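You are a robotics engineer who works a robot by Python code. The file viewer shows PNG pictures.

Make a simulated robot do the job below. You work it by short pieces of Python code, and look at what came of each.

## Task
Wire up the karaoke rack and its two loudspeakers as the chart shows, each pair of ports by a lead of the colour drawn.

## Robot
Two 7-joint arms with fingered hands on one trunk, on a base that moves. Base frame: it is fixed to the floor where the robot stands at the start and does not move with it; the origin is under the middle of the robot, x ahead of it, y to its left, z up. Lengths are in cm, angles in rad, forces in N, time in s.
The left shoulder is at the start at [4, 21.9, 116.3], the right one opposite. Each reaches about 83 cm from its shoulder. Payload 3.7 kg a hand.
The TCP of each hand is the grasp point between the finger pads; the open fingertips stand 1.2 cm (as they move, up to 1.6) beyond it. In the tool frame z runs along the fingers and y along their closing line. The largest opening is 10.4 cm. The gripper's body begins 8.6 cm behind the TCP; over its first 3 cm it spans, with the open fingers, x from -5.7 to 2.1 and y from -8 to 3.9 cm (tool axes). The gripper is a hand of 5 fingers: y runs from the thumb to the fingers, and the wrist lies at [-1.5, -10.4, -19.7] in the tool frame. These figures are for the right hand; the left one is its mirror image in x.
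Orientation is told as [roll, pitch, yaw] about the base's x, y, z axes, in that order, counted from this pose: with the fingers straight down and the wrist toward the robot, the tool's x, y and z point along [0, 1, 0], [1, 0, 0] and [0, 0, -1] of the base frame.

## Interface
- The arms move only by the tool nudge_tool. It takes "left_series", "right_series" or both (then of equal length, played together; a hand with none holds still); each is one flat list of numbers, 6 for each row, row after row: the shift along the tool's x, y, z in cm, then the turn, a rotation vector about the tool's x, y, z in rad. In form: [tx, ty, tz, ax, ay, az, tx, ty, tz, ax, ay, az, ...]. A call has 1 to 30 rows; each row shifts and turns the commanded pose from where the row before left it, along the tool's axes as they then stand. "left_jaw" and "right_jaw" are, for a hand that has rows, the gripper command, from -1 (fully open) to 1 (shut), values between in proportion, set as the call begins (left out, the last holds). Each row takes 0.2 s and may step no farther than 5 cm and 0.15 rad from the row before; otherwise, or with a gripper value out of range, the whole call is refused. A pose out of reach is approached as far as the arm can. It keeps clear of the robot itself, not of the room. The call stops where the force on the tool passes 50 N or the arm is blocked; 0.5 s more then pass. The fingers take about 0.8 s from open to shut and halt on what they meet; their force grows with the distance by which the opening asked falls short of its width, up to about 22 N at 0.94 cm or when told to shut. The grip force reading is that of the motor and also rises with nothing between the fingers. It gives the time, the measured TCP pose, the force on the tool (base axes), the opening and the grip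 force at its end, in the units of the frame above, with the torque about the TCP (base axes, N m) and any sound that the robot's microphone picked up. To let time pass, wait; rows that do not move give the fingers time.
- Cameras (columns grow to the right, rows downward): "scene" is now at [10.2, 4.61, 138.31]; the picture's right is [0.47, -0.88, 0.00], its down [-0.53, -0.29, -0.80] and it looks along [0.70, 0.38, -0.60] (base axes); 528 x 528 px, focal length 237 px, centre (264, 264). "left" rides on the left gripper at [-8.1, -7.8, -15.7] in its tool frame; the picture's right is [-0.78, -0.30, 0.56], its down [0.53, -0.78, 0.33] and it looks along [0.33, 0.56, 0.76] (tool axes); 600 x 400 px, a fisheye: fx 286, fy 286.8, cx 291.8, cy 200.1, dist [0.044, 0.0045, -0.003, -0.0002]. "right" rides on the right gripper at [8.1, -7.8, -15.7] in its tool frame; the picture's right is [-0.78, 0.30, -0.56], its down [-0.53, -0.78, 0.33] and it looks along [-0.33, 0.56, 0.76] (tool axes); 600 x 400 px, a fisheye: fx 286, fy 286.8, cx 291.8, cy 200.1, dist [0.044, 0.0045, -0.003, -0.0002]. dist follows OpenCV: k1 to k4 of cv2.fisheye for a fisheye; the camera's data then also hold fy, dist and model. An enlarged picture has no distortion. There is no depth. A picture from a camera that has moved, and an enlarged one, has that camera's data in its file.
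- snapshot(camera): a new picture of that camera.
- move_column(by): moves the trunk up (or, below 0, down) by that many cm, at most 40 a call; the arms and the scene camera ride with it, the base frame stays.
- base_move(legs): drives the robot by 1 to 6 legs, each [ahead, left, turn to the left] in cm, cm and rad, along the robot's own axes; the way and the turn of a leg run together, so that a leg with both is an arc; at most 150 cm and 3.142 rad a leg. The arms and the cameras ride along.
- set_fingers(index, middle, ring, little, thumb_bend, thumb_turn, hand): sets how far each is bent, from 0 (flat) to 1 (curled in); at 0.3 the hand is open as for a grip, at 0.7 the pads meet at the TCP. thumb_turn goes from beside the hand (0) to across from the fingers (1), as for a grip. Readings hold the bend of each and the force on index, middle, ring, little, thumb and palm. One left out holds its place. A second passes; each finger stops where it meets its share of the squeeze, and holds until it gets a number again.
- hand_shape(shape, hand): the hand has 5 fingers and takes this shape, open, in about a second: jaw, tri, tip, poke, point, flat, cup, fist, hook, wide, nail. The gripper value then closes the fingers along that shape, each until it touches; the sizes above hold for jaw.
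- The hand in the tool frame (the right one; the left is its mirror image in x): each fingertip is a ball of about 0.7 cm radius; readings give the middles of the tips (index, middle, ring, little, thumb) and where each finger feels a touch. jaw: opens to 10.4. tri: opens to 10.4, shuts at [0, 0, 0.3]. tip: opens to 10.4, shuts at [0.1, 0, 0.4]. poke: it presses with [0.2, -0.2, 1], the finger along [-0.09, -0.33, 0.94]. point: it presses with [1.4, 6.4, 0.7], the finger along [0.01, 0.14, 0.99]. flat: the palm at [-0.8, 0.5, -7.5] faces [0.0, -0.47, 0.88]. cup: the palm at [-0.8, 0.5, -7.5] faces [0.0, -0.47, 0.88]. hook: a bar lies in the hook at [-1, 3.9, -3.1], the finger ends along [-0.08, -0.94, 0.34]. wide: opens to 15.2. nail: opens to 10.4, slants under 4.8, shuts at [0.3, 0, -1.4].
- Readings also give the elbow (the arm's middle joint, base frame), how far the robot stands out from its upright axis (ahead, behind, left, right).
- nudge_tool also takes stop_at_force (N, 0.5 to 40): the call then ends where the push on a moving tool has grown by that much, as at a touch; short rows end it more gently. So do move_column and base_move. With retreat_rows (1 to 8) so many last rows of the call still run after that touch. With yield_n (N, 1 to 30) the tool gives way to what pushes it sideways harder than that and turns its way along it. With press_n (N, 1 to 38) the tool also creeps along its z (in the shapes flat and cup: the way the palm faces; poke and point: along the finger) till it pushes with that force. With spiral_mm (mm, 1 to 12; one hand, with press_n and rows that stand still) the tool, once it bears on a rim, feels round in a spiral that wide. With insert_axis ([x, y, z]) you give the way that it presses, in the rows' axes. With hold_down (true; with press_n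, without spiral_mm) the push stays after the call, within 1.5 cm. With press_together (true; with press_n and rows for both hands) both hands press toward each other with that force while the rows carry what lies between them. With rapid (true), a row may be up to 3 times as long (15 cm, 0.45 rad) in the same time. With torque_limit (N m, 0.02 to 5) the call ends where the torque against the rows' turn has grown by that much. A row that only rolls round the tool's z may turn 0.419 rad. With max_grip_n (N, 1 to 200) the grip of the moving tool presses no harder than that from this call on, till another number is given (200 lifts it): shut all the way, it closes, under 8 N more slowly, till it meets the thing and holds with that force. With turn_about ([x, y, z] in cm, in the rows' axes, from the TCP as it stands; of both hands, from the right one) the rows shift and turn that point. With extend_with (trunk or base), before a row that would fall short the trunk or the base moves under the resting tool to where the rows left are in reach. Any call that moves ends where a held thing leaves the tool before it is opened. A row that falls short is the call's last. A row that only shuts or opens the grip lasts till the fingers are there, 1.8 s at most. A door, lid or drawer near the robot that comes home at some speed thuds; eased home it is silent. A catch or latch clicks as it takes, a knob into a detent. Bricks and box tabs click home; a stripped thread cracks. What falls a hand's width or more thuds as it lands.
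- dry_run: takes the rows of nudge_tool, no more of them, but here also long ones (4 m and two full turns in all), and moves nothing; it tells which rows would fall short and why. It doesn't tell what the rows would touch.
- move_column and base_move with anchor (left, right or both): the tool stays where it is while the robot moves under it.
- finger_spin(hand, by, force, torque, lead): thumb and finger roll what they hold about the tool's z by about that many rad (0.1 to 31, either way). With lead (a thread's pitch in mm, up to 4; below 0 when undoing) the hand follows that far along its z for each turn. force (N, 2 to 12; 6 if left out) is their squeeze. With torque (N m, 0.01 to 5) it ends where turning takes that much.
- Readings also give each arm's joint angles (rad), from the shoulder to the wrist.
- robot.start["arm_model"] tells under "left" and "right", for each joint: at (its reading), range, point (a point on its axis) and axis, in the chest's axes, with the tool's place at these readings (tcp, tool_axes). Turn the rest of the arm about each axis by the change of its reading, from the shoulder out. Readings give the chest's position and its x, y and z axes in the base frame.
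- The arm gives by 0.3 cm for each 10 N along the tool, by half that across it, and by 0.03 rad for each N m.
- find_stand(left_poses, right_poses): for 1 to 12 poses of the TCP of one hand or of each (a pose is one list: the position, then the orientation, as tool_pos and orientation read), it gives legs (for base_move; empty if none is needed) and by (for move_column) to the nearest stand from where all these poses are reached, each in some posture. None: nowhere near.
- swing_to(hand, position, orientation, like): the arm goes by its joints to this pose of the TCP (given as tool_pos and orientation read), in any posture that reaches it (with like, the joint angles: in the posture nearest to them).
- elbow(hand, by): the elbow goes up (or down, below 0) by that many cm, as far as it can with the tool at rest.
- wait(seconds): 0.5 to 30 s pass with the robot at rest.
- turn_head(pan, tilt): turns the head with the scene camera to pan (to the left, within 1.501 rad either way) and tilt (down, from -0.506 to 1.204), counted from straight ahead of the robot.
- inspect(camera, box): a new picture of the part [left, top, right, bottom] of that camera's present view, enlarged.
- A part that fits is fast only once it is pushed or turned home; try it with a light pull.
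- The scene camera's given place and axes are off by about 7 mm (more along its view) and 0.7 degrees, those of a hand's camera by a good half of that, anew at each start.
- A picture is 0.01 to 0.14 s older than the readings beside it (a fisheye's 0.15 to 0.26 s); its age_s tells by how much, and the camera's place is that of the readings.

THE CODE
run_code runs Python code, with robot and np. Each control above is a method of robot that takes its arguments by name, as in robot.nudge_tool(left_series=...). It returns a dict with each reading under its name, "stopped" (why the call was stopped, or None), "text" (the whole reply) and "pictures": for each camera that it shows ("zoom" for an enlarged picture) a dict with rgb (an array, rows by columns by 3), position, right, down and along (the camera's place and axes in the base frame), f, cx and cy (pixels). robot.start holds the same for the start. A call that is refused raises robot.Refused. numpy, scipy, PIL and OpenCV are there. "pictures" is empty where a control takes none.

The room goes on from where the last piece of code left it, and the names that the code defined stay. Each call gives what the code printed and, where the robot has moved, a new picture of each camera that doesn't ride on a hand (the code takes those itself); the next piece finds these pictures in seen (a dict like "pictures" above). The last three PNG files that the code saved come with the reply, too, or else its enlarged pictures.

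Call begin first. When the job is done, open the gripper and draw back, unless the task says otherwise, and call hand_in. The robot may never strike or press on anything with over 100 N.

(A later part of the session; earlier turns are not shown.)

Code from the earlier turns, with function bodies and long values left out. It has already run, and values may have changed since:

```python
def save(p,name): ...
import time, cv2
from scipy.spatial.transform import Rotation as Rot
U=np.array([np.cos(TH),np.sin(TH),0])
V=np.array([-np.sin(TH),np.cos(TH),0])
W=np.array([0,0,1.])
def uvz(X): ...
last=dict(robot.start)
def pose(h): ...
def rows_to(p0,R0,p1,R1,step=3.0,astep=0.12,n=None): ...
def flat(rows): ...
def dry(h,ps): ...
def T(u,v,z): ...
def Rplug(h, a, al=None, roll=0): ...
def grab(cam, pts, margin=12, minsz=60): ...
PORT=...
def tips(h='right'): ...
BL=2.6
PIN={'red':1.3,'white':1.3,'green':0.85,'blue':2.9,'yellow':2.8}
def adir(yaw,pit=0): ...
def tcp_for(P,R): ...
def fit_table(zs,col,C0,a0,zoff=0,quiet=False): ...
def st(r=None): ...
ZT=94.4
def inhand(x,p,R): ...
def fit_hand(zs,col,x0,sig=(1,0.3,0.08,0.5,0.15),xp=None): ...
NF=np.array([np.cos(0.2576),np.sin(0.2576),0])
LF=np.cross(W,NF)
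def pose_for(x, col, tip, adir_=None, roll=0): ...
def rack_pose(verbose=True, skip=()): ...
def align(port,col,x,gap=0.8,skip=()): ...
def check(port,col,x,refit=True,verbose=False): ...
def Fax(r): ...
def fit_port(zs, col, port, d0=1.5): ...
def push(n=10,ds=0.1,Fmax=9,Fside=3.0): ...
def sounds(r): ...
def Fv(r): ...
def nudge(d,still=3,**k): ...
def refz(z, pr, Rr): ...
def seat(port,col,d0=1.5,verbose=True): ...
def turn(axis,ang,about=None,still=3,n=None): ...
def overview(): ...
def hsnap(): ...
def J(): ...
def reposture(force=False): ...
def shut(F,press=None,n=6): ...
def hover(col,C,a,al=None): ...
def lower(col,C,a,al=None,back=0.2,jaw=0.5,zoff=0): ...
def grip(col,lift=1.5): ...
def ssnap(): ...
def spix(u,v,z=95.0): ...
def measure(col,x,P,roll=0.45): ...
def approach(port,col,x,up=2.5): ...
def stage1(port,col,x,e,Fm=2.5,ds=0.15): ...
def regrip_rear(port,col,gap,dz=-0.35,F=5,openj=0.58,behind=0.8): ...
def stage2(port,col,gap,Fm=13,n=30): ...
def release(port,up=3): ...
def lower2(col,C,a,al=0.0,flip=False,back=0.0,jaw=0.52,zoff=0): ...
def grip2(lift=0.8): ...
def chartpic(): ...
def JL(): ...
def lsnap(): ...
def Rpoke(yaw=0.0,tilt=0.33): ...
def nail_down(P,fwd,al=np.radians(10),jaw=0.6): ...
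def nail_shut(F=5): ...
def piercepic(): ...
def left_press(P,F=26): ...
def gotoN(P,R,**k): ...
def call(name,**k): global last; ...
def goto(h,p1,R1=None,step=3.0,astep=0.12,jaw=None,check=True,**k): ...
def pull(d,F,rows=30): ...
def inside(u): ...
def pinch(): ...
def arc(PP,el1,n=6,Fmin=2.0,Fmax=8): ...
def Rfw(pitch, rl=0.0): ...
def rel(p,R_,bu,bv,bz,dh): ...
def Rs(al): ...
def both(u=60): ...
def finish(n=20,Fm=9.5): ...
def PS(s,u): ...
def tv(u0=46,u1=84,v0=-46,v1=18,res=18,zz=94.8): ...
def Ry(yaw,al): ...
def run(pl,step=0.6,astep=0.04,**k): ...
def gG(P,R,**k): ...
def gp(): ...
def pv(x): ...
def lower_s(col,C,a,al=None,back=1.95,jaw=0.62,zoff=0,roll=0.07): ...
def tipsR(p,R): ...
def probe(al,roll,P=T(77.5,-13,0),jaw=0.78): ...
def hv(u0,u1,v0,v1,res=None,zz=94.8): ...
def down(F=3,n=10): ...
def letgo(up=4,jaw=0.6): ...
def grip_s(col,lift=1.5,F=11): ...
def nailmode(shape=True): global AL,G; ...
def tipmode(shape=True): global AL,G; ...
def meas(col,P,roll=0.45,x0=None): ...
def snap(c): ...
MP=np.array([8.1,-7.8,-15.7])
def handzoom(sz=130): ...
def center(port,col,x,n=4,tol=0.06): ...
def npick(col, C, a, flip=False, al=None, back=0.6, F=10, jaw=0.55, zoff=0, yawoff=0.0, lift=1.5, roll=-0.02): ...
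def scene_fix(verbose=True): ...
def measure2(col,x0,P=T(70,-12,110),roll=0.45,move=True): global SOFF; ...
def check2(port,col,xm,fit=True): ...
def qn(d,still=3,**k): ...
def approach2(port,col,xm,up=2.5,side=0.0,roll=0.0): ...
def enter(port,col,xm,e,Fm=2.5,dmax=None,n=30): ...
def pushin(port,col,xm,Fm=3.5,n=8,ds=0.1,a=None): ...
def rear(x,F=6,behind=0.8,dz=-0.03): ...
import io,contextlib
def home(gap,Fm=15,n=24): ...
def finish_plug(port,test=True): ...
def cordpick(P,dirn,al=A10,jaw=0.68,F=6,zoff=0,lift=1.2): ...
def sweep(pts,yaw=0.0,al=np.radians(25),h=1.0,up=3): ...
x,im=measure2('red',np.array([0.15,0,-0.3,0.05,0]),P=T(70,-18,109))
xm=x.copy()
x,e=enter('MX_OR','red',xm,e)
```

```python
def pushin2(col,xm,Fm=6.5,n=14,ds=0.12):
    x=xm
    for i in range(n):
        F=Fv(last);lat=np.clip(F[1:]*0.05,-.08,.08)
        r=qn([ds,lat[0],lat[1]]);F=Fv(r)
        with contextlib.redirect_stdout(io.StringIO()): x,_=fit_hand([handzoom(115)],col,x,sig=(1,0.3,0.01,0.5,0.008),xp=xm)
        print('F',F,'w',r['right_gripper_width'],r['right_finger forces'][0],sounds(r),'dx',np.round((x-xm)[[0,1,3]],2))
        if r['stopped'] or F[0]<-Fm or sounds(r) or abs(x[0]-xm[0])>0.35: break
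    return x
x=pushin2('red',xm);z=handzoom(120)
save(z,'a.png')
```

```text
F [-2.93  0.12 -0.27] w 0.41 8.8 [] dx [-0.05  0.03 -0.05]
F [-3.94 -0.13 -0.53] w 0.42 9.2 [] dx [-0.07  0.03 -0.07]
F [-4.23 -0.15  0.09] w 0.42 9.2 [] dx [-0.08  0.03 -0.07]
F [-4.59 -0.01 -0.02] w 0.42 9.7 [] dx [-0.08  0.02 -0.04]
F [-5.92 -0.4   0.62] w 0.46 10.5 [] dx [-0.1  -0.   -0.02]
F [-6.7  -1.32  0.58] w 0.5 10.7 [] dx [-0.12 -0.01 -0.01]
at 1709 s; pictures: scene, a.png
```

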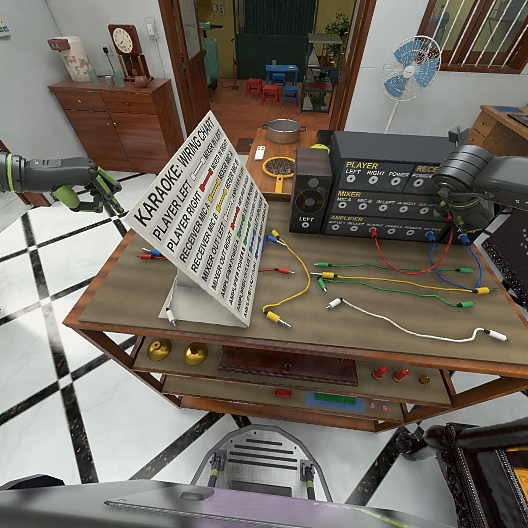

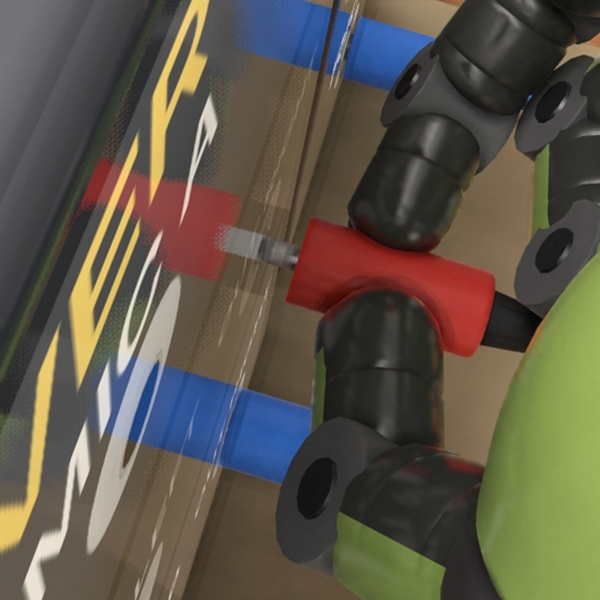

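```python
im=rear(x,behind=0.9);ok=home(0.5)
z=handzoom(130)
if ok: z=finish_plug('MX_OR')
save(np.hstack([im[:,600:],z['rgb']]),'a.png')
```

```text
tcp [ 77.24 -29.96 103.64] F [-0.18 -0.32  0.1 ] w 0.15 ff 4.9 3.7 tips [0.38, 0.55, -1.42] [0.31, -1.18, -1.64] []
[[0.44, 0.1, -1.27], None, None, None, [0.26, -0.59, -1.41]]
0.12 F [-2.17 -0.37 -0.3 ] w 0.19 5.1 4.2 []
0.12 F [-4.98 -0.36 -0.3 ] w 0.21 5.7 4.4 []
0.31 F [-8.   -0.85  0.26] w 0.21 7.9 4.9 []
0.31 F [-9.17 -0.56  0.01] w 0.21 8.0 5.0 []
0.34 F [-9.19 -0.99  0.32] w 0.21 8.6 4.9 []
0.41 F [-11.14  -0.49  -0.08] w 0.22 9.5 5.8 []
0.69 F [-10.     0.17   0.26] w 0.22 6.8 8.4 []
0.86 F [-8.99 -0.18 -0.2 ] w 0.22 6.9 8.0 ['heard: snap']
home F [-10.14  -0.26   0.22] []
pull [ 4.42 -0.11 -0.23] []
at 1732 s; pictures: scene, a.png
```

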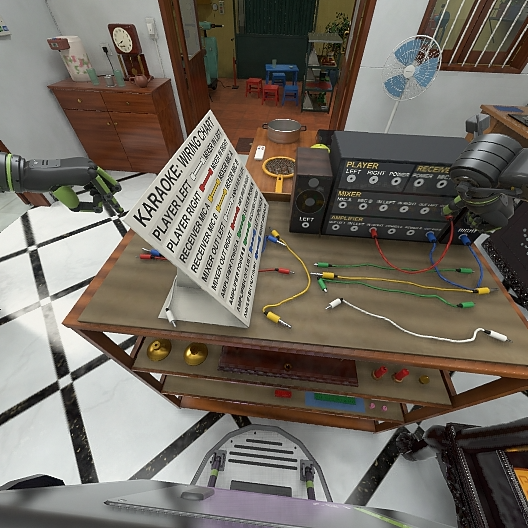

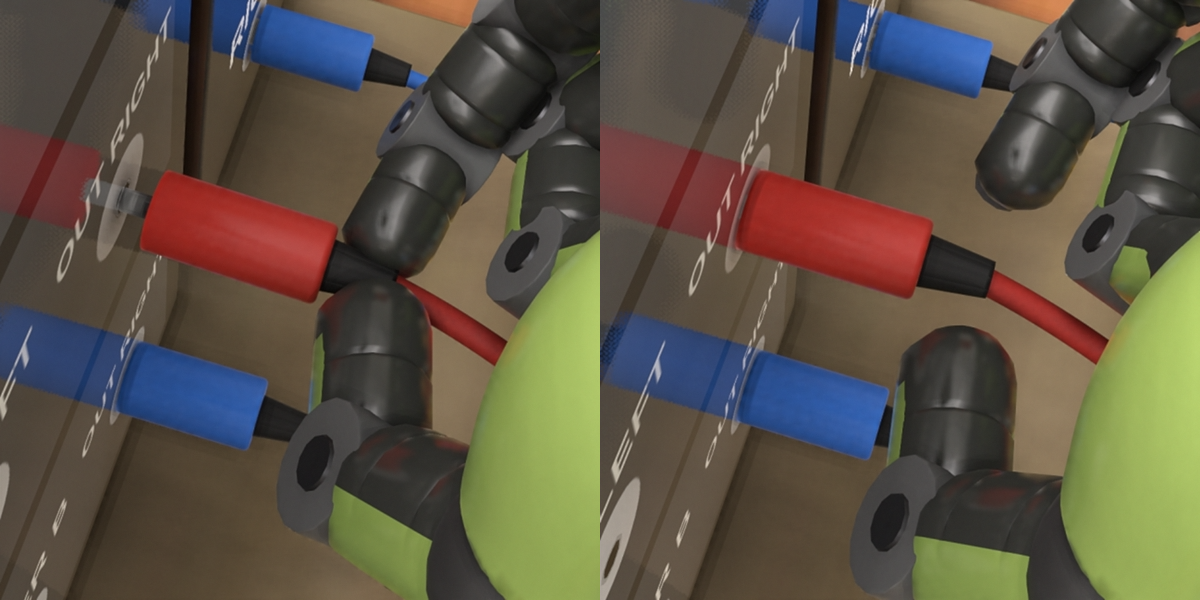

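```python
gG(T(68,-30,113),Rplug('right',adir(0.3)));gG(T(62,-36,122),Rplug('right',adir(1.0),0.5));call('wait',seconds=0.5)
save(tv(),'a.png');save(grab('scene',[T(48,16,94.4),T(48,-45,94.4),T(82,16,117),T(82,-45,117)],margin=2),'b.png')
```

```text
at 1737 s; pictures: scene, a.png, b.png
```

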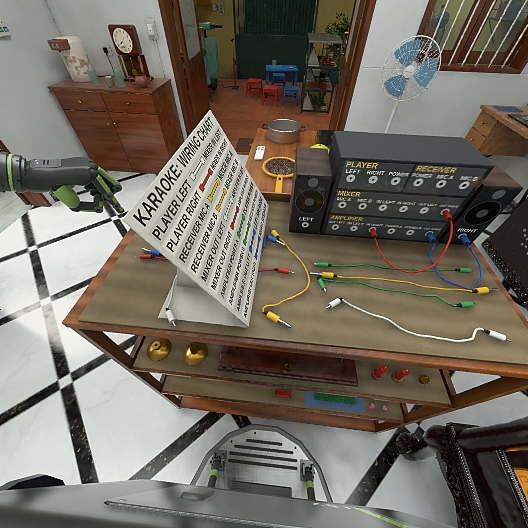

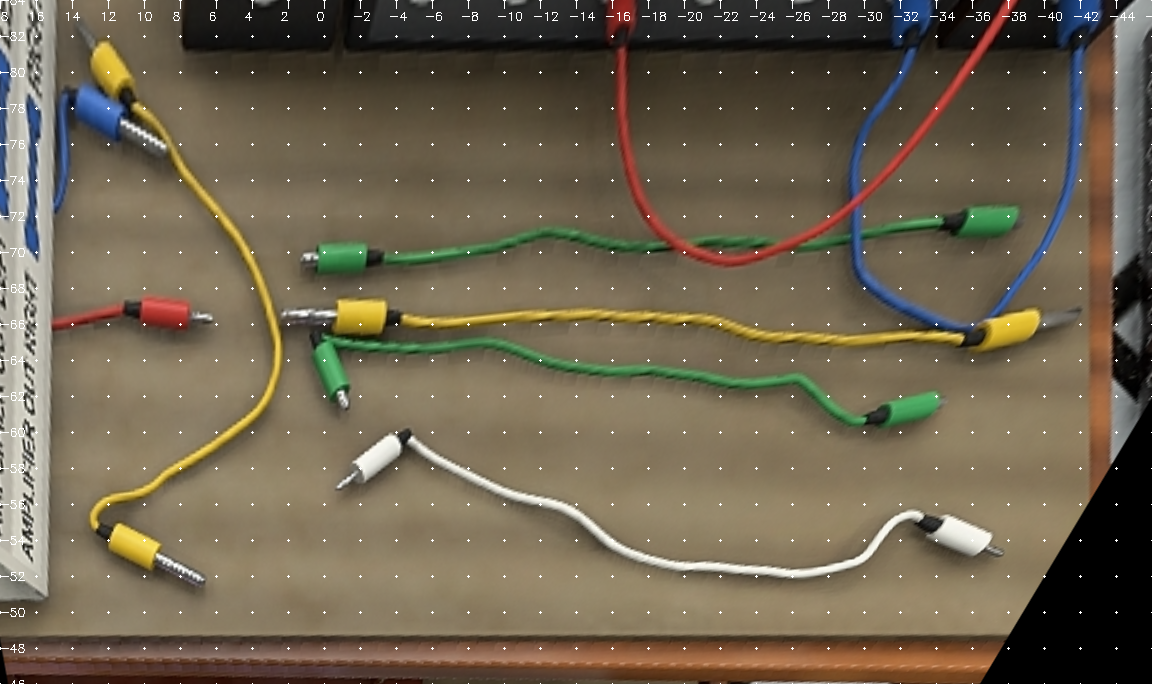

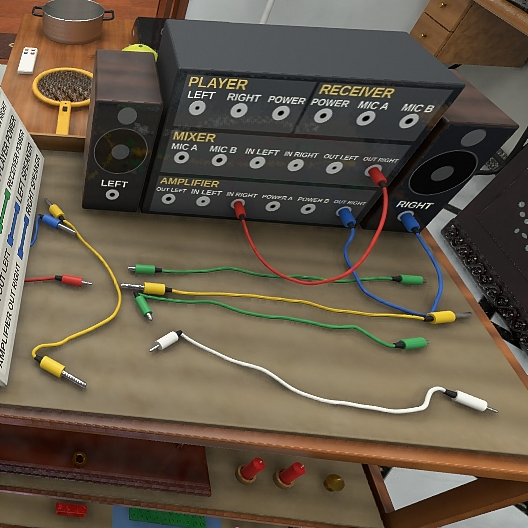

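```python
def look(col,C,a,zoff=0,al=None,back=1.5):
    # hover beside the plug so that the fingers don't hide it
    R=Rplug('right',a,al);P=C-back*a-3.6*R[:,1]+6*W
    gG(P+2*W,R,jaw=0.55,astep=0.1);gG(P,R);call('wait',seconds=0.5)
    z=grab('right',[C],minsz=130);C,a,im=fit_table([z],col,C,a,zoff=zoff);return C,a,im
gG(T(64,-10,108),Rplug('right',adir(0.5),0.3))
sweep([(68.0,-0.2),(70.5,-0.5),(72.6,-1.2)],yaw=0.3,al=np.radians(15))
gG(T(68,-8,102),Rplug('right',adir(1.2)),jaw=0.55);call('wait',seconds=0.5);save(hv(62,82,-12,10),'a.png')
```

```text
at 1754 s; pictures: scene, a.png
```

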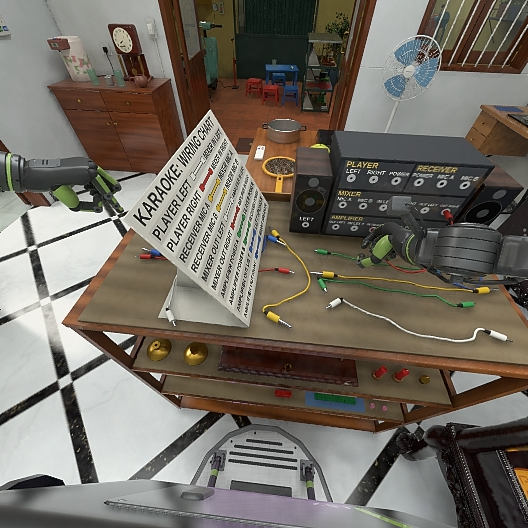

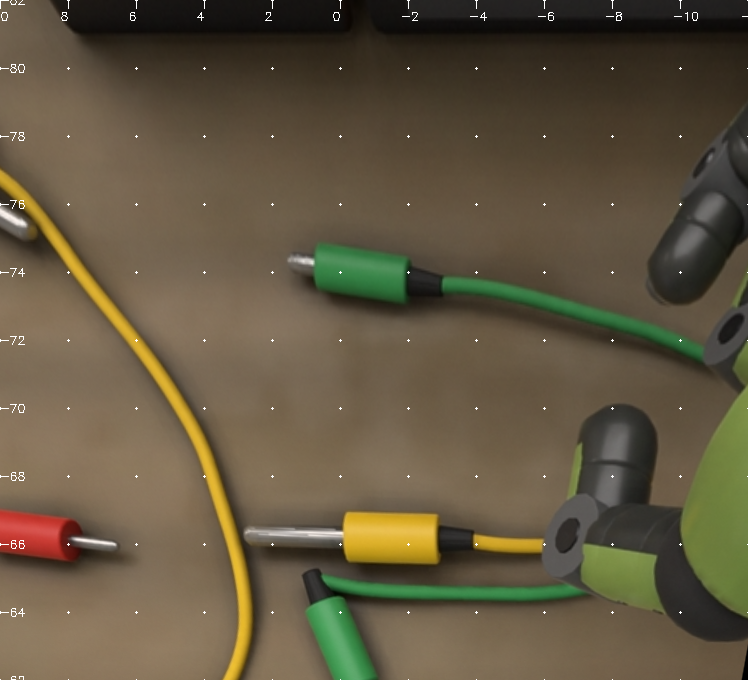

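```python
def npick(col,C,a,flip=False,al=None,back=0.7,F=10,jaw=0.58,zoff=0,yawoff=0.0,lift=1.5,roll=-0.02):
    sg=-1 if flip else 1
    def RR(a): return Rplug('right',Rot.from_rotvec(W*yawoff).apply(sg*a),al,roll=roll)
    def PP(C,a): P=C-back*a;P[2]=ZT+0.75+zoff;return P
    R=RR(a);P=PP(C,a);P1=P+4.5*W-1.7*R[:,1]
    d=dry('right',[(tcp_for(P1,R)+2*W,R),(tcp_for(P1,R),R),(tcp_for(P,R),R)])
    if not d['text'].startswith('every'): print(d['text'][:500]);raise RuntimeError('dry')
    gG(P1+2*W,R,jaw=jaw,astep=0.1);gG(P1,R,step=1.0);call('wait',seconds=0.5)
    for it in range(2):
        z=grab('right',[C],minsz=130)
        try:
            C1,a1,im=fit_table([z],col,C,a,zoff=zoff)
            if np.linalg.norm(C1-C)<(2.0,0.6)[it] and a1@a>(0.7,0.98)[it]: C,a=C1,a1
            else: print('fit rejected')
        except RuntimeError: print('not seen')
        R=RR(a);P=PP(C,a)
        if it==0: gG(P+3*W,R,step=1.0)
        p,R0=pose('right');r=call('nudge_tool',right_series=flat(rows_to(p,R0,tcp_for(P,R)+(0.9,0.3)[it]*W,R,0.5,0.08)+[[0]*6]*3),stop_at_force=4)
        if r['stopped'] and it==0: raise RuntimeError('touch')
    z0=handzoom(130)
    r=down(3.5,10);print('down',tips()[[0,4],2],r['right_finger forces'])
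    r=shut(5,4.5);st(r)
    r=shut(F,4,n=5);st(r);print(r.get('right_touch'))
    r=goto('right',pose('right')[0]+lift*W,step=0.4)
    r=call('wait',seconds=0.5);st(r);print(r.get('right_touch'))
    return np.hstack([z0['rgb'],handzoom(130)['rgb']])
AL=np.radians(32)
im=npick('green',T(73.9,-0.6,95),adir(1.4),back=0.75);save(im,'a.png');J()
```

```text
green C [73.81 -1.08 94.98] yaw 1.41 medres 0.016
green C [73.74 -0.94 94.98] yaw 1.412 medres 0.009
down [95.34 95.45] [0.1, 0.0, 0.0, 0.0, 5.4, 0.1]
tcp [73.8  -1.3  93.68] F [-0.81  0.01  3.61] w 0.66 ff 7.5 8.3 tips [0.3, 0.95, -1.35] [0.22, -1.33, -1.64] []
tcp [73.81 -1.28 93.68] F [-1.04 -0.47  4.02] w 0.6 ff 10.0 11.6 tips [0.34, 0.73, -1.43] [0.22, -1.33, -1.64] []
[[0.3, 0.45, -1.33], None, None, None, [0.25, -0.92, -1.31]]
tcp [73.96 -1.28 94.97] F [-0.17 -0.12  0.35] w 0.54 ff 5.0 5.1 tips [0.29, 0.94, -1.29] [0.35, -1.24, -1.57] []
[[0.29, 0.44, -1.26], None, None, None, [0.32, -0.72, -1.38]]
q [1.716, 0.749, -2.105, 1.794, -2.443, 0.548, -1.14] elbow [ 45.75 -32.56 123.66]
at 1767 s; pictures: scene, a.png
```

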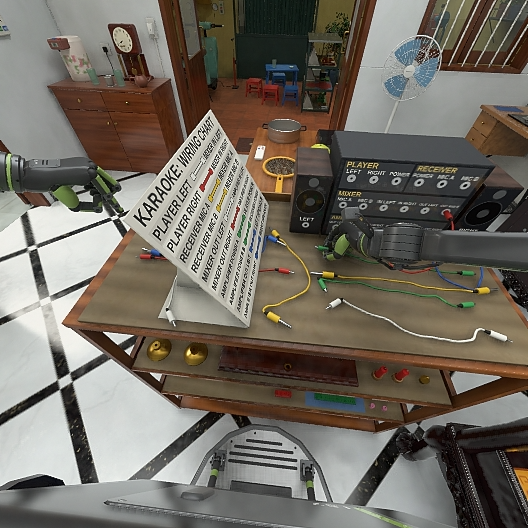

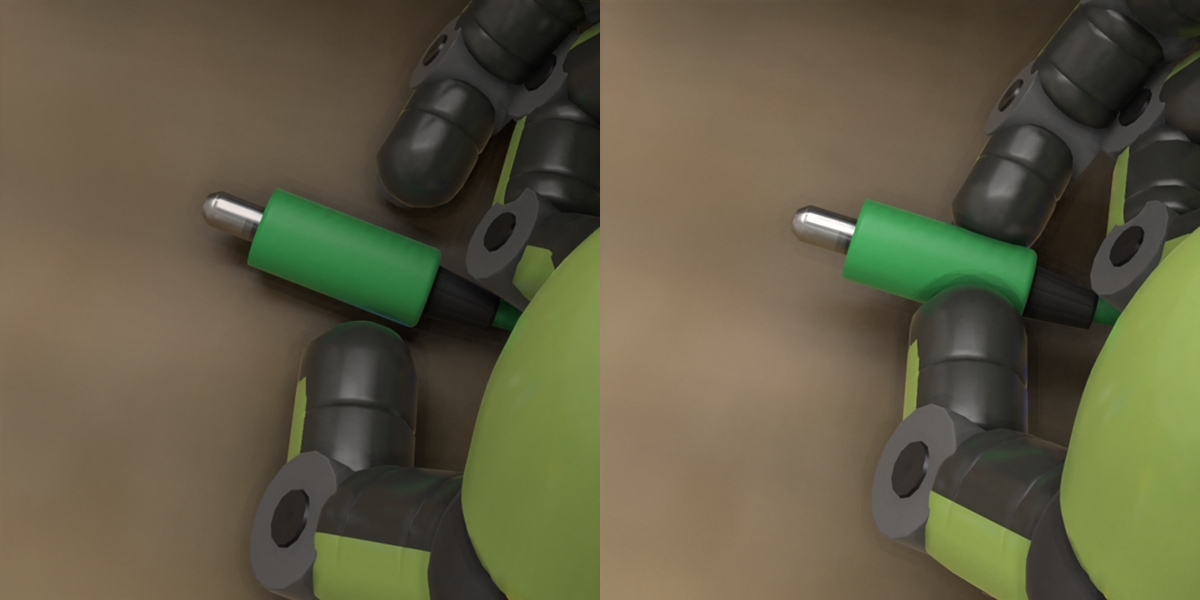

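```python
def runG(pl,step=0.8,astep=0.05,**k):
    d=dry('right',[(tcp_for(P,R),R) for P,R in pl])
    if not d['text'].startswith('every'): print(d['text'][:600]);raise RuntimeError('dry')
    for P,R in pl:
        r=gG(P,R,step=step,astep=astep,**k);print(uvz(gp()),Fv(r),r['right_finger forces'][0],sounds(r))
        if r['stopped']: return r
    return r
runG([(T(74,6,101),Ry(1.4,AL)),(T(73,11,112),Ry(1.4,AL)),(T(72,9,122),Ry(1.3,AL+0.1))],step=0.6);call('wait',seconds=0.5)
save(grab('scene',[T(55,16,94.4),T(55,-45,94.4),T(82,16,124),T(82,-45,117)],margin=2),'b.png')
```

```text
[ 73.91   6.23 100.81] [ 0.09 -0.85  1.  ] 4.9 []
[ 73.02  10.87 112.32] [-0.29  0.08 -0.4 ] 5.0 []
[ 72.16   9.15 121.99] [ 0.07 -0.12  0.3 ] 5.0 []
at 1780 s; pictures: scene, b.png
```

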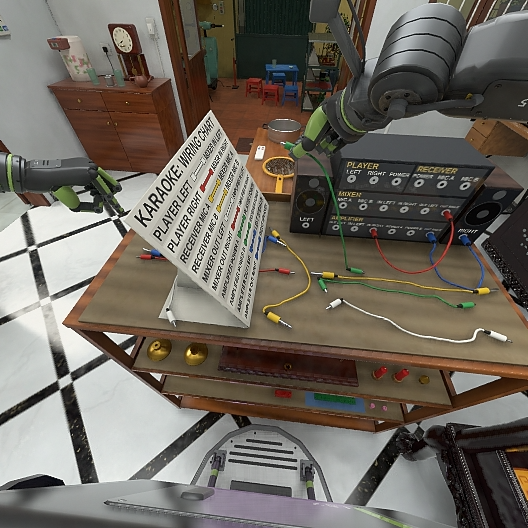

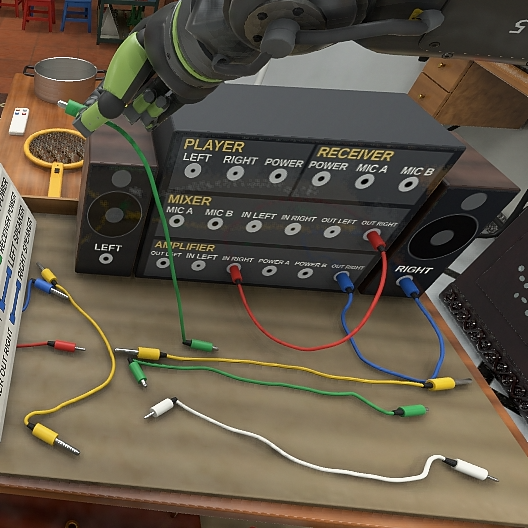

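```python
runG([(T(73,8,130.5),Ry(1.3,AL+0.1))],step=0.5);call('wait',seconds=2)
i1=grab('scene',[T(60,16,94.4),T(60,-20,94.4),T(82,16,124),T(82,-20,117)],margin=2)['rgb']
runG([(T(73,5,127),Ry(1.3,AL+0.1)),(T(73,-3,121.5),Ry(1.25,AL)),(T(71,-11,114),Ry(1.2,AL))],step=0.5)
x,im=measure2('green',np.array([0.7,0,-0.2,0.0,0]),P=T(70,-15,110));save(im,'a.png');xm=x.copy()
i2=grab('scene',[T(60,16,94.4),T(60,-20,94.4),T(82,16,124),T(82,-20,117)],margin=2)['rgb'];save(np.hstack([i1,i2]),'b.png')
```

```text
[ 72.79   7.87 130.45] [ 0.02 -0.32 -0.6 ] 4.9 []
[ 73.04   4.99 127.  ] [ 1.04  0.04 -0.2 ] 4.8 []
[ 73.01  -2.94 121.66] [-0.11 -0.8  -0.2 ] 4.3 []
[ 70.95 -11.12 113.99] [0.15 0.17 0.3 ] 4.3 []
tcp [ 70.05 -14.37 108.77] F [ 0.23 -0.04 -0.03] w 0.56 ff 4.4 4.3 tips [0.46, 0.9, -1.29] [0.24, -1.28, -1.43] []
rings ['PL_L', 'PL_R', 'PL_P', 'RC_P', 'RC_A', 'RC_B', 'MX_A', 'MX_B', 'MX_IL', 'MX_IR', 'MX_OL', 'AM_OL', 'AM_IL', 'AM_PA', 'AM_PB', 'SP_L'] shift [-0.06 -0.09 -0.16] rot [-0.0017, -0.0014, -0.0019] res 0.005
scene rings 13 shift [-0.08  0.2  -0.01] rot [-0.0015, 0.0005, -0.0025] res 0.006
in hand [0.718, 0.095, -0.004, 0.079, 0.139, 0.0, 0.0]
in hand [0.714, 0.112, 0.027, 0.082, 0.152, -0.0, 0.0, 0.049, -0.107]
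in hand [0.722, 0.056, -0.084, 0.089, 0.159, 0.0, 0.0, -0.006, -0.009]
at 1801 s; pictures: scene, a.png, b.png
```

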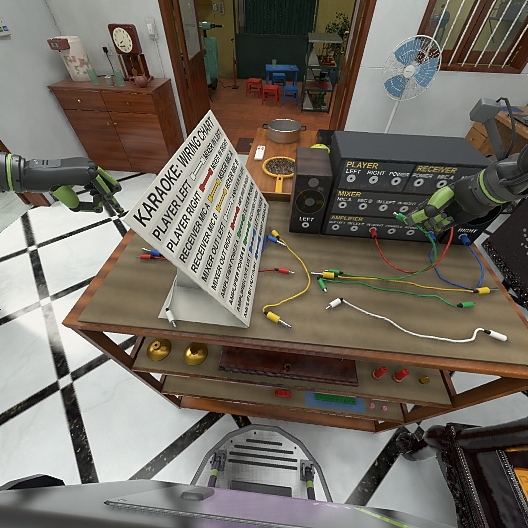

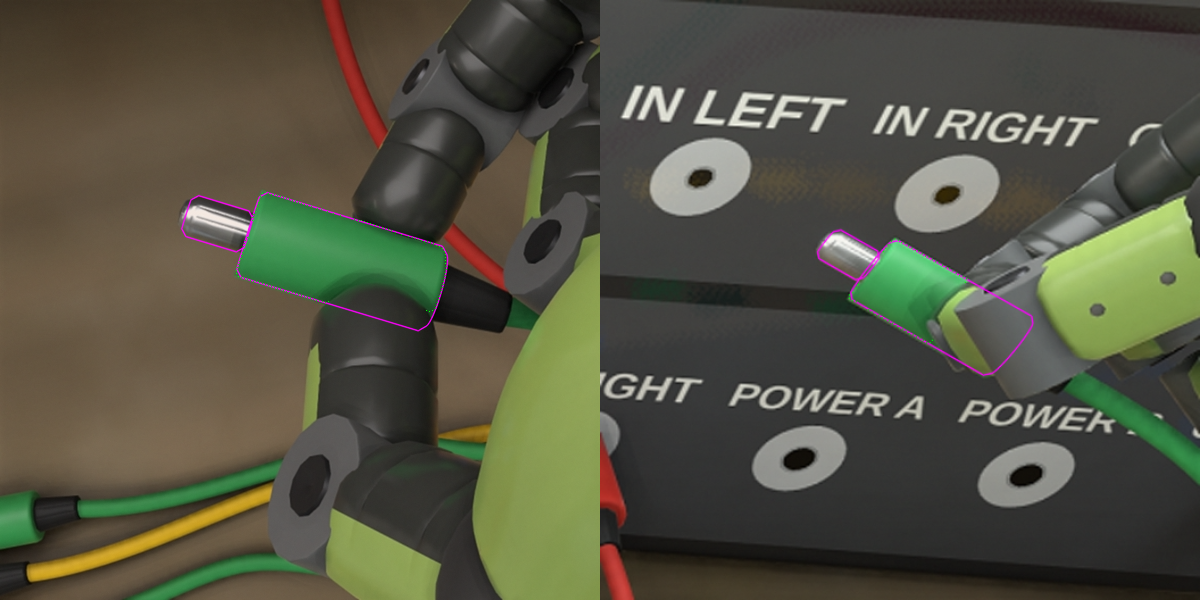

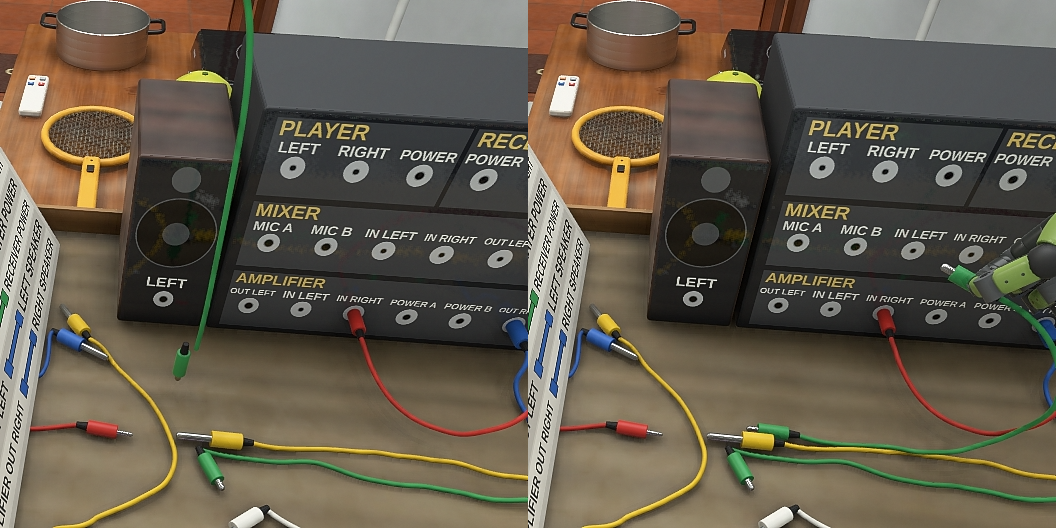

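```python
def camclear(p,R,pinch_gap=None):
    return (PORT['MX_IL']-(p+R@MP))@NF
def approach2(port,col,xm,up=2.5,side=0.0,roll=0.0,pit=0.0,yaw=0.0,back=5):
    dn=NF+yaw*LF+pit*W;dn/=np.linalg.norm(dn)
    p1,R=pose_for(xm,col,PORT[port]-NF*back+up*W+side*LF,dn,roll=roll);p2,R=pose_for(xm,col,PORT[port]-NF*1.2,dn,roll=roll)
    print('camera to face with pin 60% in:',round(camclear(p2+NF*(1.2+0.6*PIN[col]),R),2))
    dd=dry('right',[(p1,R),(p2,R),(p2+NF*(PIN[col]+1.2),R)])
    if not dd['text'].startswith('every'): print(dd['text'][:400]);raise RuntimeError('dry')
    goto('right',p1,R,step=1.2,astep=0.07);r=goto('right',p2,R,step=0.5,stop_at_force=4,check=False)
    if r['stopped']: raise RuntimeError('touch')
    call('wait',seconds=0.5)
    pr,Rr=rack_pose(False);p,R0=pose('right');pt,Rt=pose_for(xm,col,PORT[port]-NF*0.6,dn,roll=roll)
    call('nudge_tool',right_series=flat(rows_to(p,R0,p+(pt-pr),Rt@Rr.T@R0,0.5,0.05)+[[0]*6]*3))
    for i in range(4):
        x,e,a=check2(port,col,xm)
        if np.hypot(e[1],e[2])<0.08: break
        qn([0,-e[1]*0.7,-e[2]*0.7])
    J();st();return x,e
COL='green'
x,e=approach2('AM_PB','green',xm,pit=0.12,yaw=0.04)
xf,im=fit_hand([handzoom(115)],'green',x,sig=(0.5,0.3,0.05,0.4,0.15))
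save(np.hstack([im,cv2.resize(hsnap()['rgb'],(900,600))]),'a.png')
```

```text
camera to face with pin 60% in: 2.39
tip-port [-0.58 -0.15 -0.06] dir [0.03 0.12] dx [ 0.01  0.01 -0.  ]
tip-port [-0.48  0.01 -0.01] dir [0.03 0.12] dx [ 0.01  0.01 -0.01]
q [1.773, 0.689, -2.159, 1.552, -2.171, 1.422, -0.323] elbow [ 46.48 -31.17 125.64]
tcp [ 77.86 -25.02  96.5 ] F [-0.25  0.1   0.25] w 0.54 ff 4.3 4.3 tips [0.46, 0.9, -1.29] [0.24, -1.28, -1.43] []
in hand [0.73, 0.067, -0.093, 0.08, 0.145, 0.0, -0.0]
at 1809 s; pictures: scene, a.png
```

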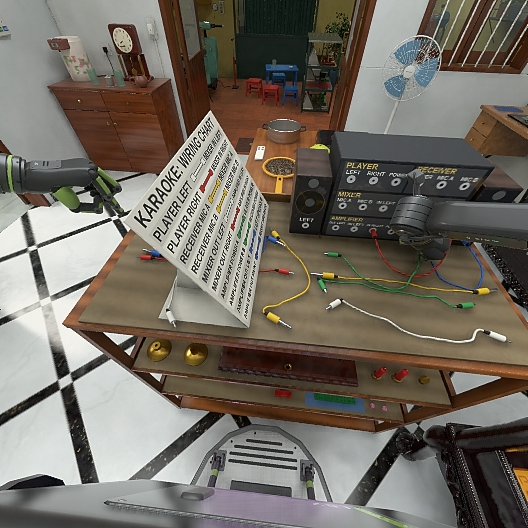

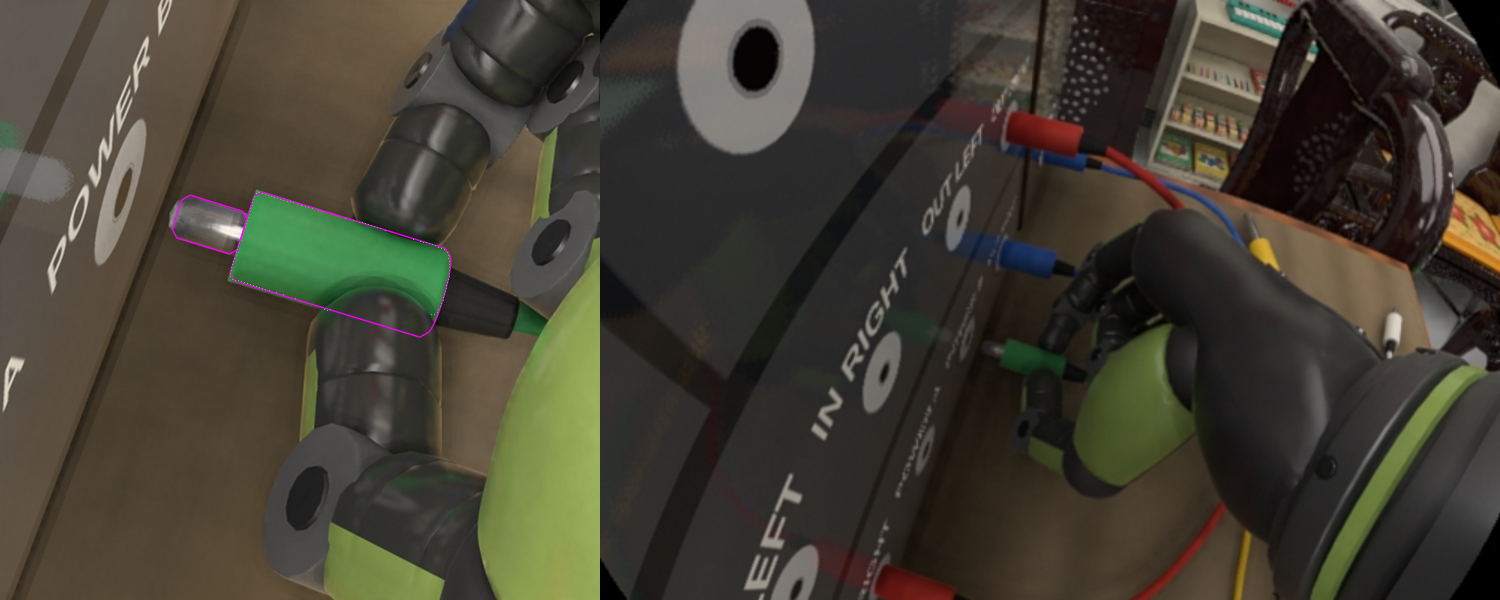

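```python
x,e=enter('AM_PB','green',xm,e,Fm=1.3)
xf,im=fit_hand([handzoom(115)],'green',x,sig=(0.5,0.3,0.05,0.4,0.15))
save(im,'a.png')
```

```text
F [ 0.05 -0.09 -0.31] w 0.54 4.3 [] tip-port [-0.28 -0.    0.02] dir [0.03 0.12] dx [ 0.01  0.01 -0.  ]
F [-0.34 -0.29  0.29] w 0.54 4.2 [] tip-port [-0.28 -0.02  0.02] dir [0.03 0.12] dx [ 0.01  0.01 -0.  ]
F [-0.02  0.1  -0.24] w 0.54 4.4 [] tip-port [-0.3   0.11  0.01] dir [0.03 0.12] dx [ 0.01  0.01 -0.01]
F [ 0.1  -0.32 -0.13] w 0.54 4.2 [] tip-port [ 0.05  0.08 -0.01] dir [0.03 0.12] dx [ 0.01  0.02 -0.  ]
F [-0.2  -0.22 -0.26] w 0.54 4.5 [] tip-port [ 0.12 -0.03  0.01] dir [0.02 0.12] dx [ 0.01  0.01 -0.02]
F [-0.2  -0.52  0.05] w 0.54 4.4 [] tip-port [ 0.12 -0.03  0.02] dir [0.01 0.12] dx [ 0.02  0.   -0.02]
F [-1.62  0.09 -0.27] w 0.54 4.4 [] tip-port [ 0.29  0.   -0.06] dir [0.02 0.12] dx [-0.03  0.   -0.01]
in hand [0.698, 0.056, -0.096, 0.071, 0.153, 0.0, -0.0]
at 1815 s; pictures: scene, a.png
```

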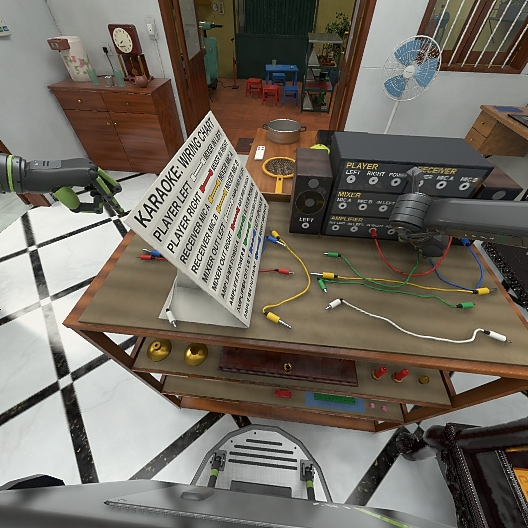

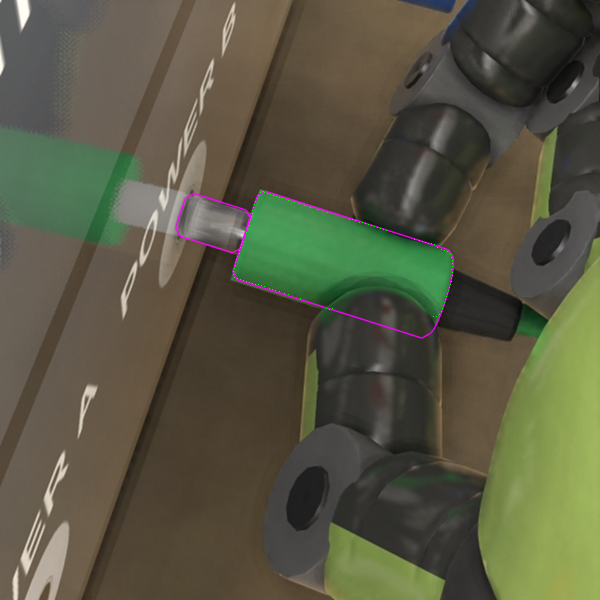

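```python
def level(col,x,dz,n=3,ds=0.06):
    for i in range(n):
        F=Fv(last);r=qn([ds if F[0]>-3 else 0.0,np.clip(F[1]*0.05,-.08,.08),dz/n]);F=Fv(r)
        with contextlib.redirect_stdout(io.StringIO()): x,im=fit_hand([handzoom(115)],col,x,sig=(0.5,0.3,0.03,0.4,0.15))
        print('F',F,'w',r['right_gripper_width'],r['right_finger forces'][0],sounds(r),np.round(x,2))
        if r['stopped']: break
    return x,im
x,im=level('green',xf,0.33);save(im,'a.png')
```

```text
F [-2.48 -0.32 -0.3 ] w 0.49 8.3 [] [ 0.65  0.08 -0.11  0.09  0.15]
F [-3.22 -0.98 -0.64] w 0.47 9.6 [] [ 0.66  0.08 -0.12  0.13  0.13]
F [-3.63 -0.65 -1.02] w 0.48 9.8 [] [ 0.67  0.08 -0.12  0.14  0.12]
at 1818 s; pictures: scene, a.png
```

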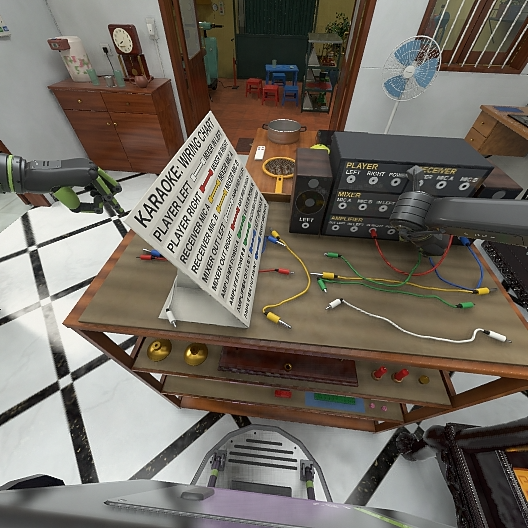

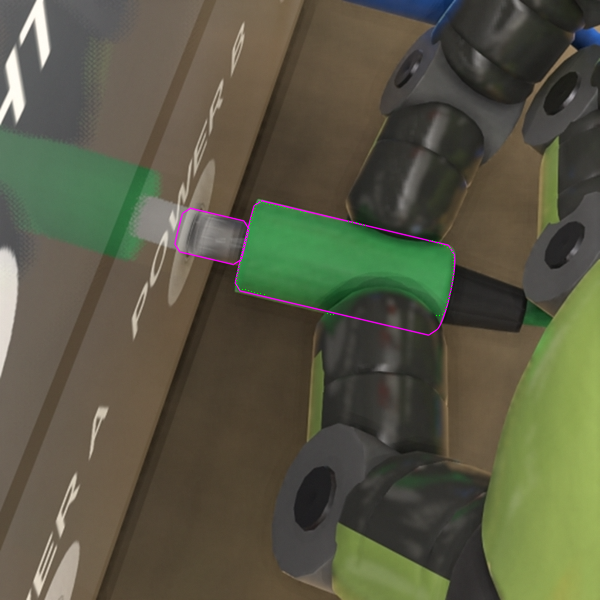

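```python
def steer(col,x,Fm=6.5,n=8,ds=0.1,k=0.6,slip=0.4):
    x0=x.copy()
    for i in range(n):
        p,R=pose('right');C,a=inhand(x,p,R);L=x[0]+BL/2+PIN[col]*0.6;F=Fv(last)
        lat=np.clip(np.array([a@LF,a[2]])*L*k,-0.15,0.15)
        for j in (0,1):
            if abs(F[1+j])>1.6: lat[j]=np.clip(F[1+j]*0.04,-.1,.1)
        r=qn([ds,lat[0],lat[1]]);F=Fv(r)
        with contextlib.redirect_stdout(io.StringIO()): x,im=fit_hand([handzoom(115)],col,x,sig=(0.5,0.3,0.02,0.4,0.08))
        p,R=pose('right');C,a=inhand(x,p,R)
        print('F',F,'w',r['right_gripper_width'],r['right_finger forces'][0],sounds(r),np.round(x,2),'dir',np.array([a@LF,a[2]]),'cam',round(camclear(p,R),1))
        if r['stopped'] or F[0]<-Fm or sounds(r) or x0[0]-x[0]>slip: break
    return x,im
x,im=steer('green',x,Fm=6,ds=0.06);save(im,'a.png')
```

```text
F [-3.06 -1.4  -1.13] w 0.5 10.0 [] [ 0.69  0.08 -0.11  0.13  0.14] dir [0.08 0.1 ] cam 2.4
F [-4.6  -1.81 -0.6 ] w 0.45 10.2 [] [ 0.76  0.07 -0.1   0.12  0.14] dir [0.06 0.1 ] cam 2.5
F [-4.35 -2.1  -1.28] w 0.49 11.4 [] [ 0.74  0.07 -0.13  0.15  0.11] dir [0.09 0.07] cam 2.3
F [-4.02 -2.33 -2.04] w 0.49 11.0 [] [ 0.67  0.05 -0.2   0.13  0.01] dir [ 0.08 -0.04] cam 2.3
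F [-4.49 -1.05 -1.62] w 0.5 10.5 [] [ 0.64  0.06 -0.21  0.15 -0.01] dir [ 0.1  -0.05] cam 2.2
F [-5.1  -1.85 -0.74] w 0.52 11.3 [] [ 0.63  0.06 -0.21  0.14 -0.  ] dir [ 0.08 -0.05] cam 2.2
F [-5.93 -1.84 -0.67] w 0.52 11.2 [] [ 0.63  0.06 -0.2   0.14  0.  ] dir [ 0.09 -0.04] cam 2.2
F [-6.12 -0.88  0.19] w 0.53 10.8 [] [ 0.53  0.08 -0.2   0.15  0.01] dir [ 0.09 -0.03] cam 2.2
at 1825 s; pictures: scene, a.png
```

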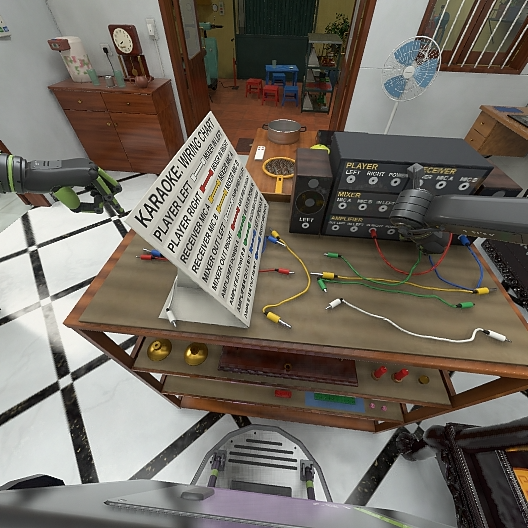

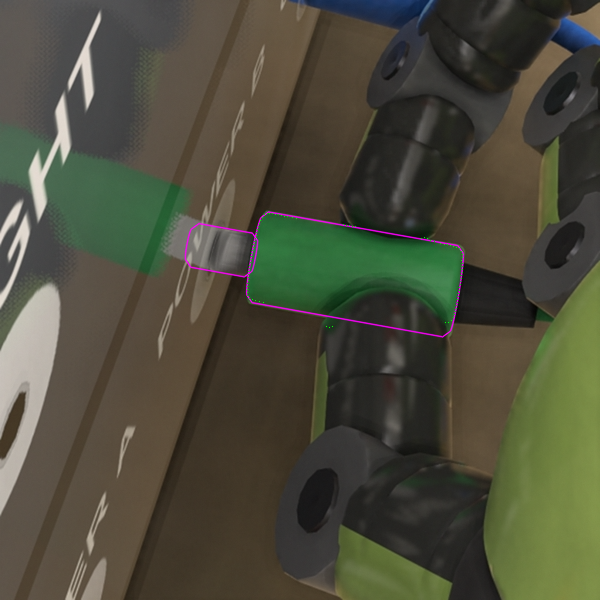

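```python
r=turn(-LF,0.04);r=turn(-LF,0.04)
r=turn(-W,0.05,about=PORT['AM_PB'])
with contextlib.redirect_stdout(io.StringIO()): x,im=fit_hand([handzoom(115)],'green',x,sig=(0.5,0.3,0.02,0.4,0.1))
x,im=steer('green',x,Fm=8,ds=0.1,n=4,k=0.3,slip=0.25);save(im,'a.png')
```

```text
turn 0.04 F [-4.2  -0.81 -0.82] tq [0.05, -0.03, 0.03] ff 10.7 9.7 []
turn 0.04 F [-5.15 -1.02 -0.95] tq [0.02, -0.02, -0.02] ff 10.7 10.0 []
turn 0.05 F [-5.49 -0.9  -1.64] tq [0.01, -0.03, -0.01] ff 10.6 10.2 []
F [-5.84 -1.25 -0.33] w 0.51 10.9 [] [ 0.45  0.08 -0.21  0.12 -0.03] dir [0.02 0.01] cam 2.9
F [-7.29 -1.56  0.28] w 0.51 11.1 [] [ 0.44  0.08 -0.21  0.13 -0.02] dir [0.02 0.02] cam 2.8
F [-4.97 -0.52 -0.46] w 0.52 9.6 [] [ 0.18  0.12 -0.2   0.14  0.08] dir [0.04 0.11] cam 2.5
at 1831 s; pictures: scene, a.png
```

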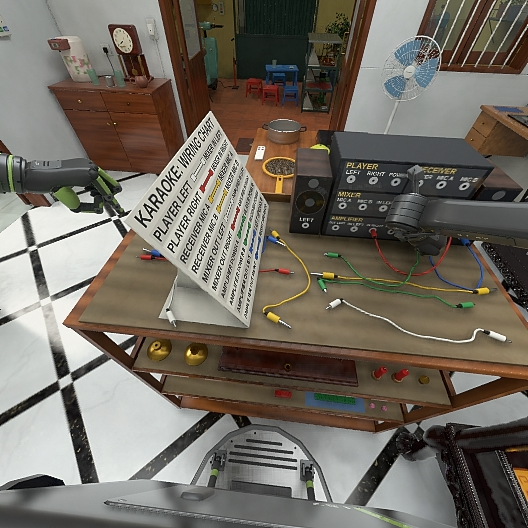

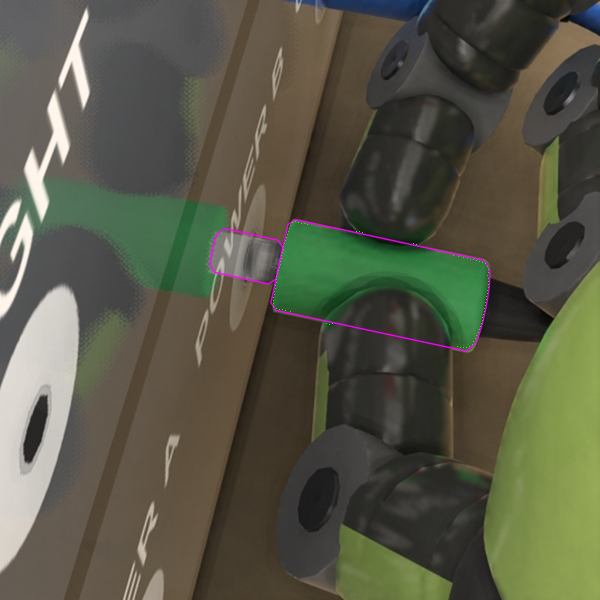

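```python
def rear(x,F=6,behind=0.85,dz=-0.03,al=np.radians(31),yaw=0.0):
    F0=Fv(last);qn([max(-0.5,F0[0]*0.045),np.clip(F0[1]*0.04,-.1,.1),np.clip(F0[2]*0.04,-.1,.1)],still=2)
    with contextlib.redirect_stdout(io.StringIO()): x,_=fit_hand([handzoom(115)],COL,x,sig=(1,0.3,0.01,0.5,0.02))
    call('nudge_tool',right_series=[0]*24,right_jaw=0.58)
    p,R=pose('right');C,a=inhand(x,p,R);P=C-NF*(BL/2+behind)+dz*W-0.03*LF
    R1=Rplug('right',NF+yaw*LF,al)
    call('nudge_tool',right_series=flat(rows_to(p,R,tcp_for(P,R1),R1,0.5,0.05)+[[0]*6]*3))
    z0=handzoom(130);r=shut(F);st(r);print(r.get('right_touch'))
    return np.hstack([z0['rgb'],handzoom(130)['rgb']])
im=rear(x);save(im,'a.png')
```

```text
tcp [ 77.43 -24.75  96.66] F [-0.09 -0.78  0.07] w 0.21 ff 3.5 1.7 tips [0.38, 0.67, -1.33] [0.23, -1.24, -1.59] []
[[0.78, 0.09, -0.82], None, None, None, [0.15, -0.61, -1.28]]
at 1838 s; pictures: scene, a.png
```

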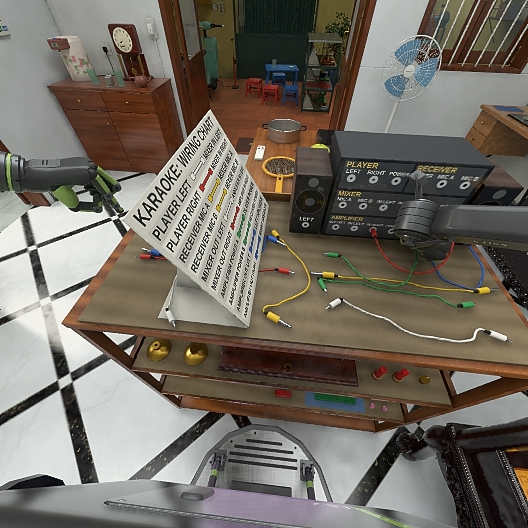

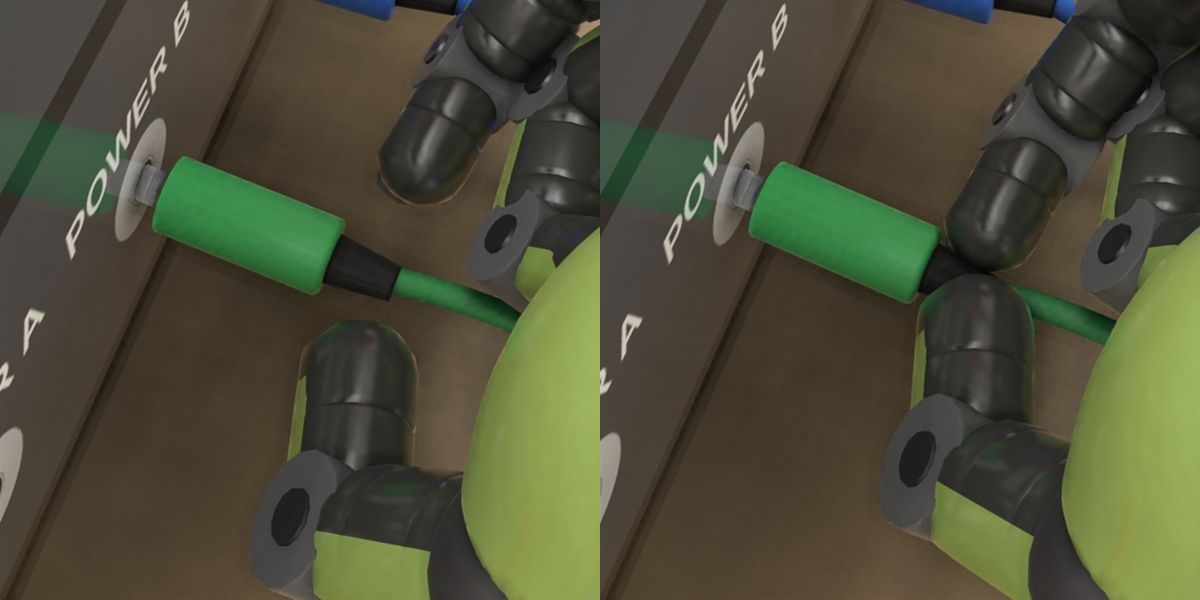

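```python
ok=home(0.45)
z=handzoom(130)
if ok: z=finish_plug('AM_PB')
save(z,'a.png')
def away():
    gG(T(68,min(-10,uvz(gp())[1]),max(112,gp()[2]+3)),Rplug('right',adir(0.3),0.55));gG(T(62,-36,122),Rplug('right',adir(1.0),0.5));call('wait',seconds=0.5)
if ok: away();save(tv(),'b.png')
```

```text
-0.15 F [-2.69 -0.98  0.06] w 0.13 6.7 3.7 []
-0.11 F [-7.07 -0.78  0.21] w 0.15 10.9 5.0 []
-0.07 F [-7.61 -0.94  0.25] w 0.15 11.2 5.1 []
0.15 F [-9.15 -1.27  0.42] w 0.15 12.2 5.2 []
0.32 F [-8.21 -1.22  0.23] w 0.16 11.6 5.2 []
0.43 F [-8.92 -0.99  0.02] w 0.16 11.6 5.7 ['heard: snap']
home F [-10.16  -1.45  -0.03] []
pull [ 1.75 -0.57  1.15] []
at 1860 s; pictures: scene, a.png, b.png
```

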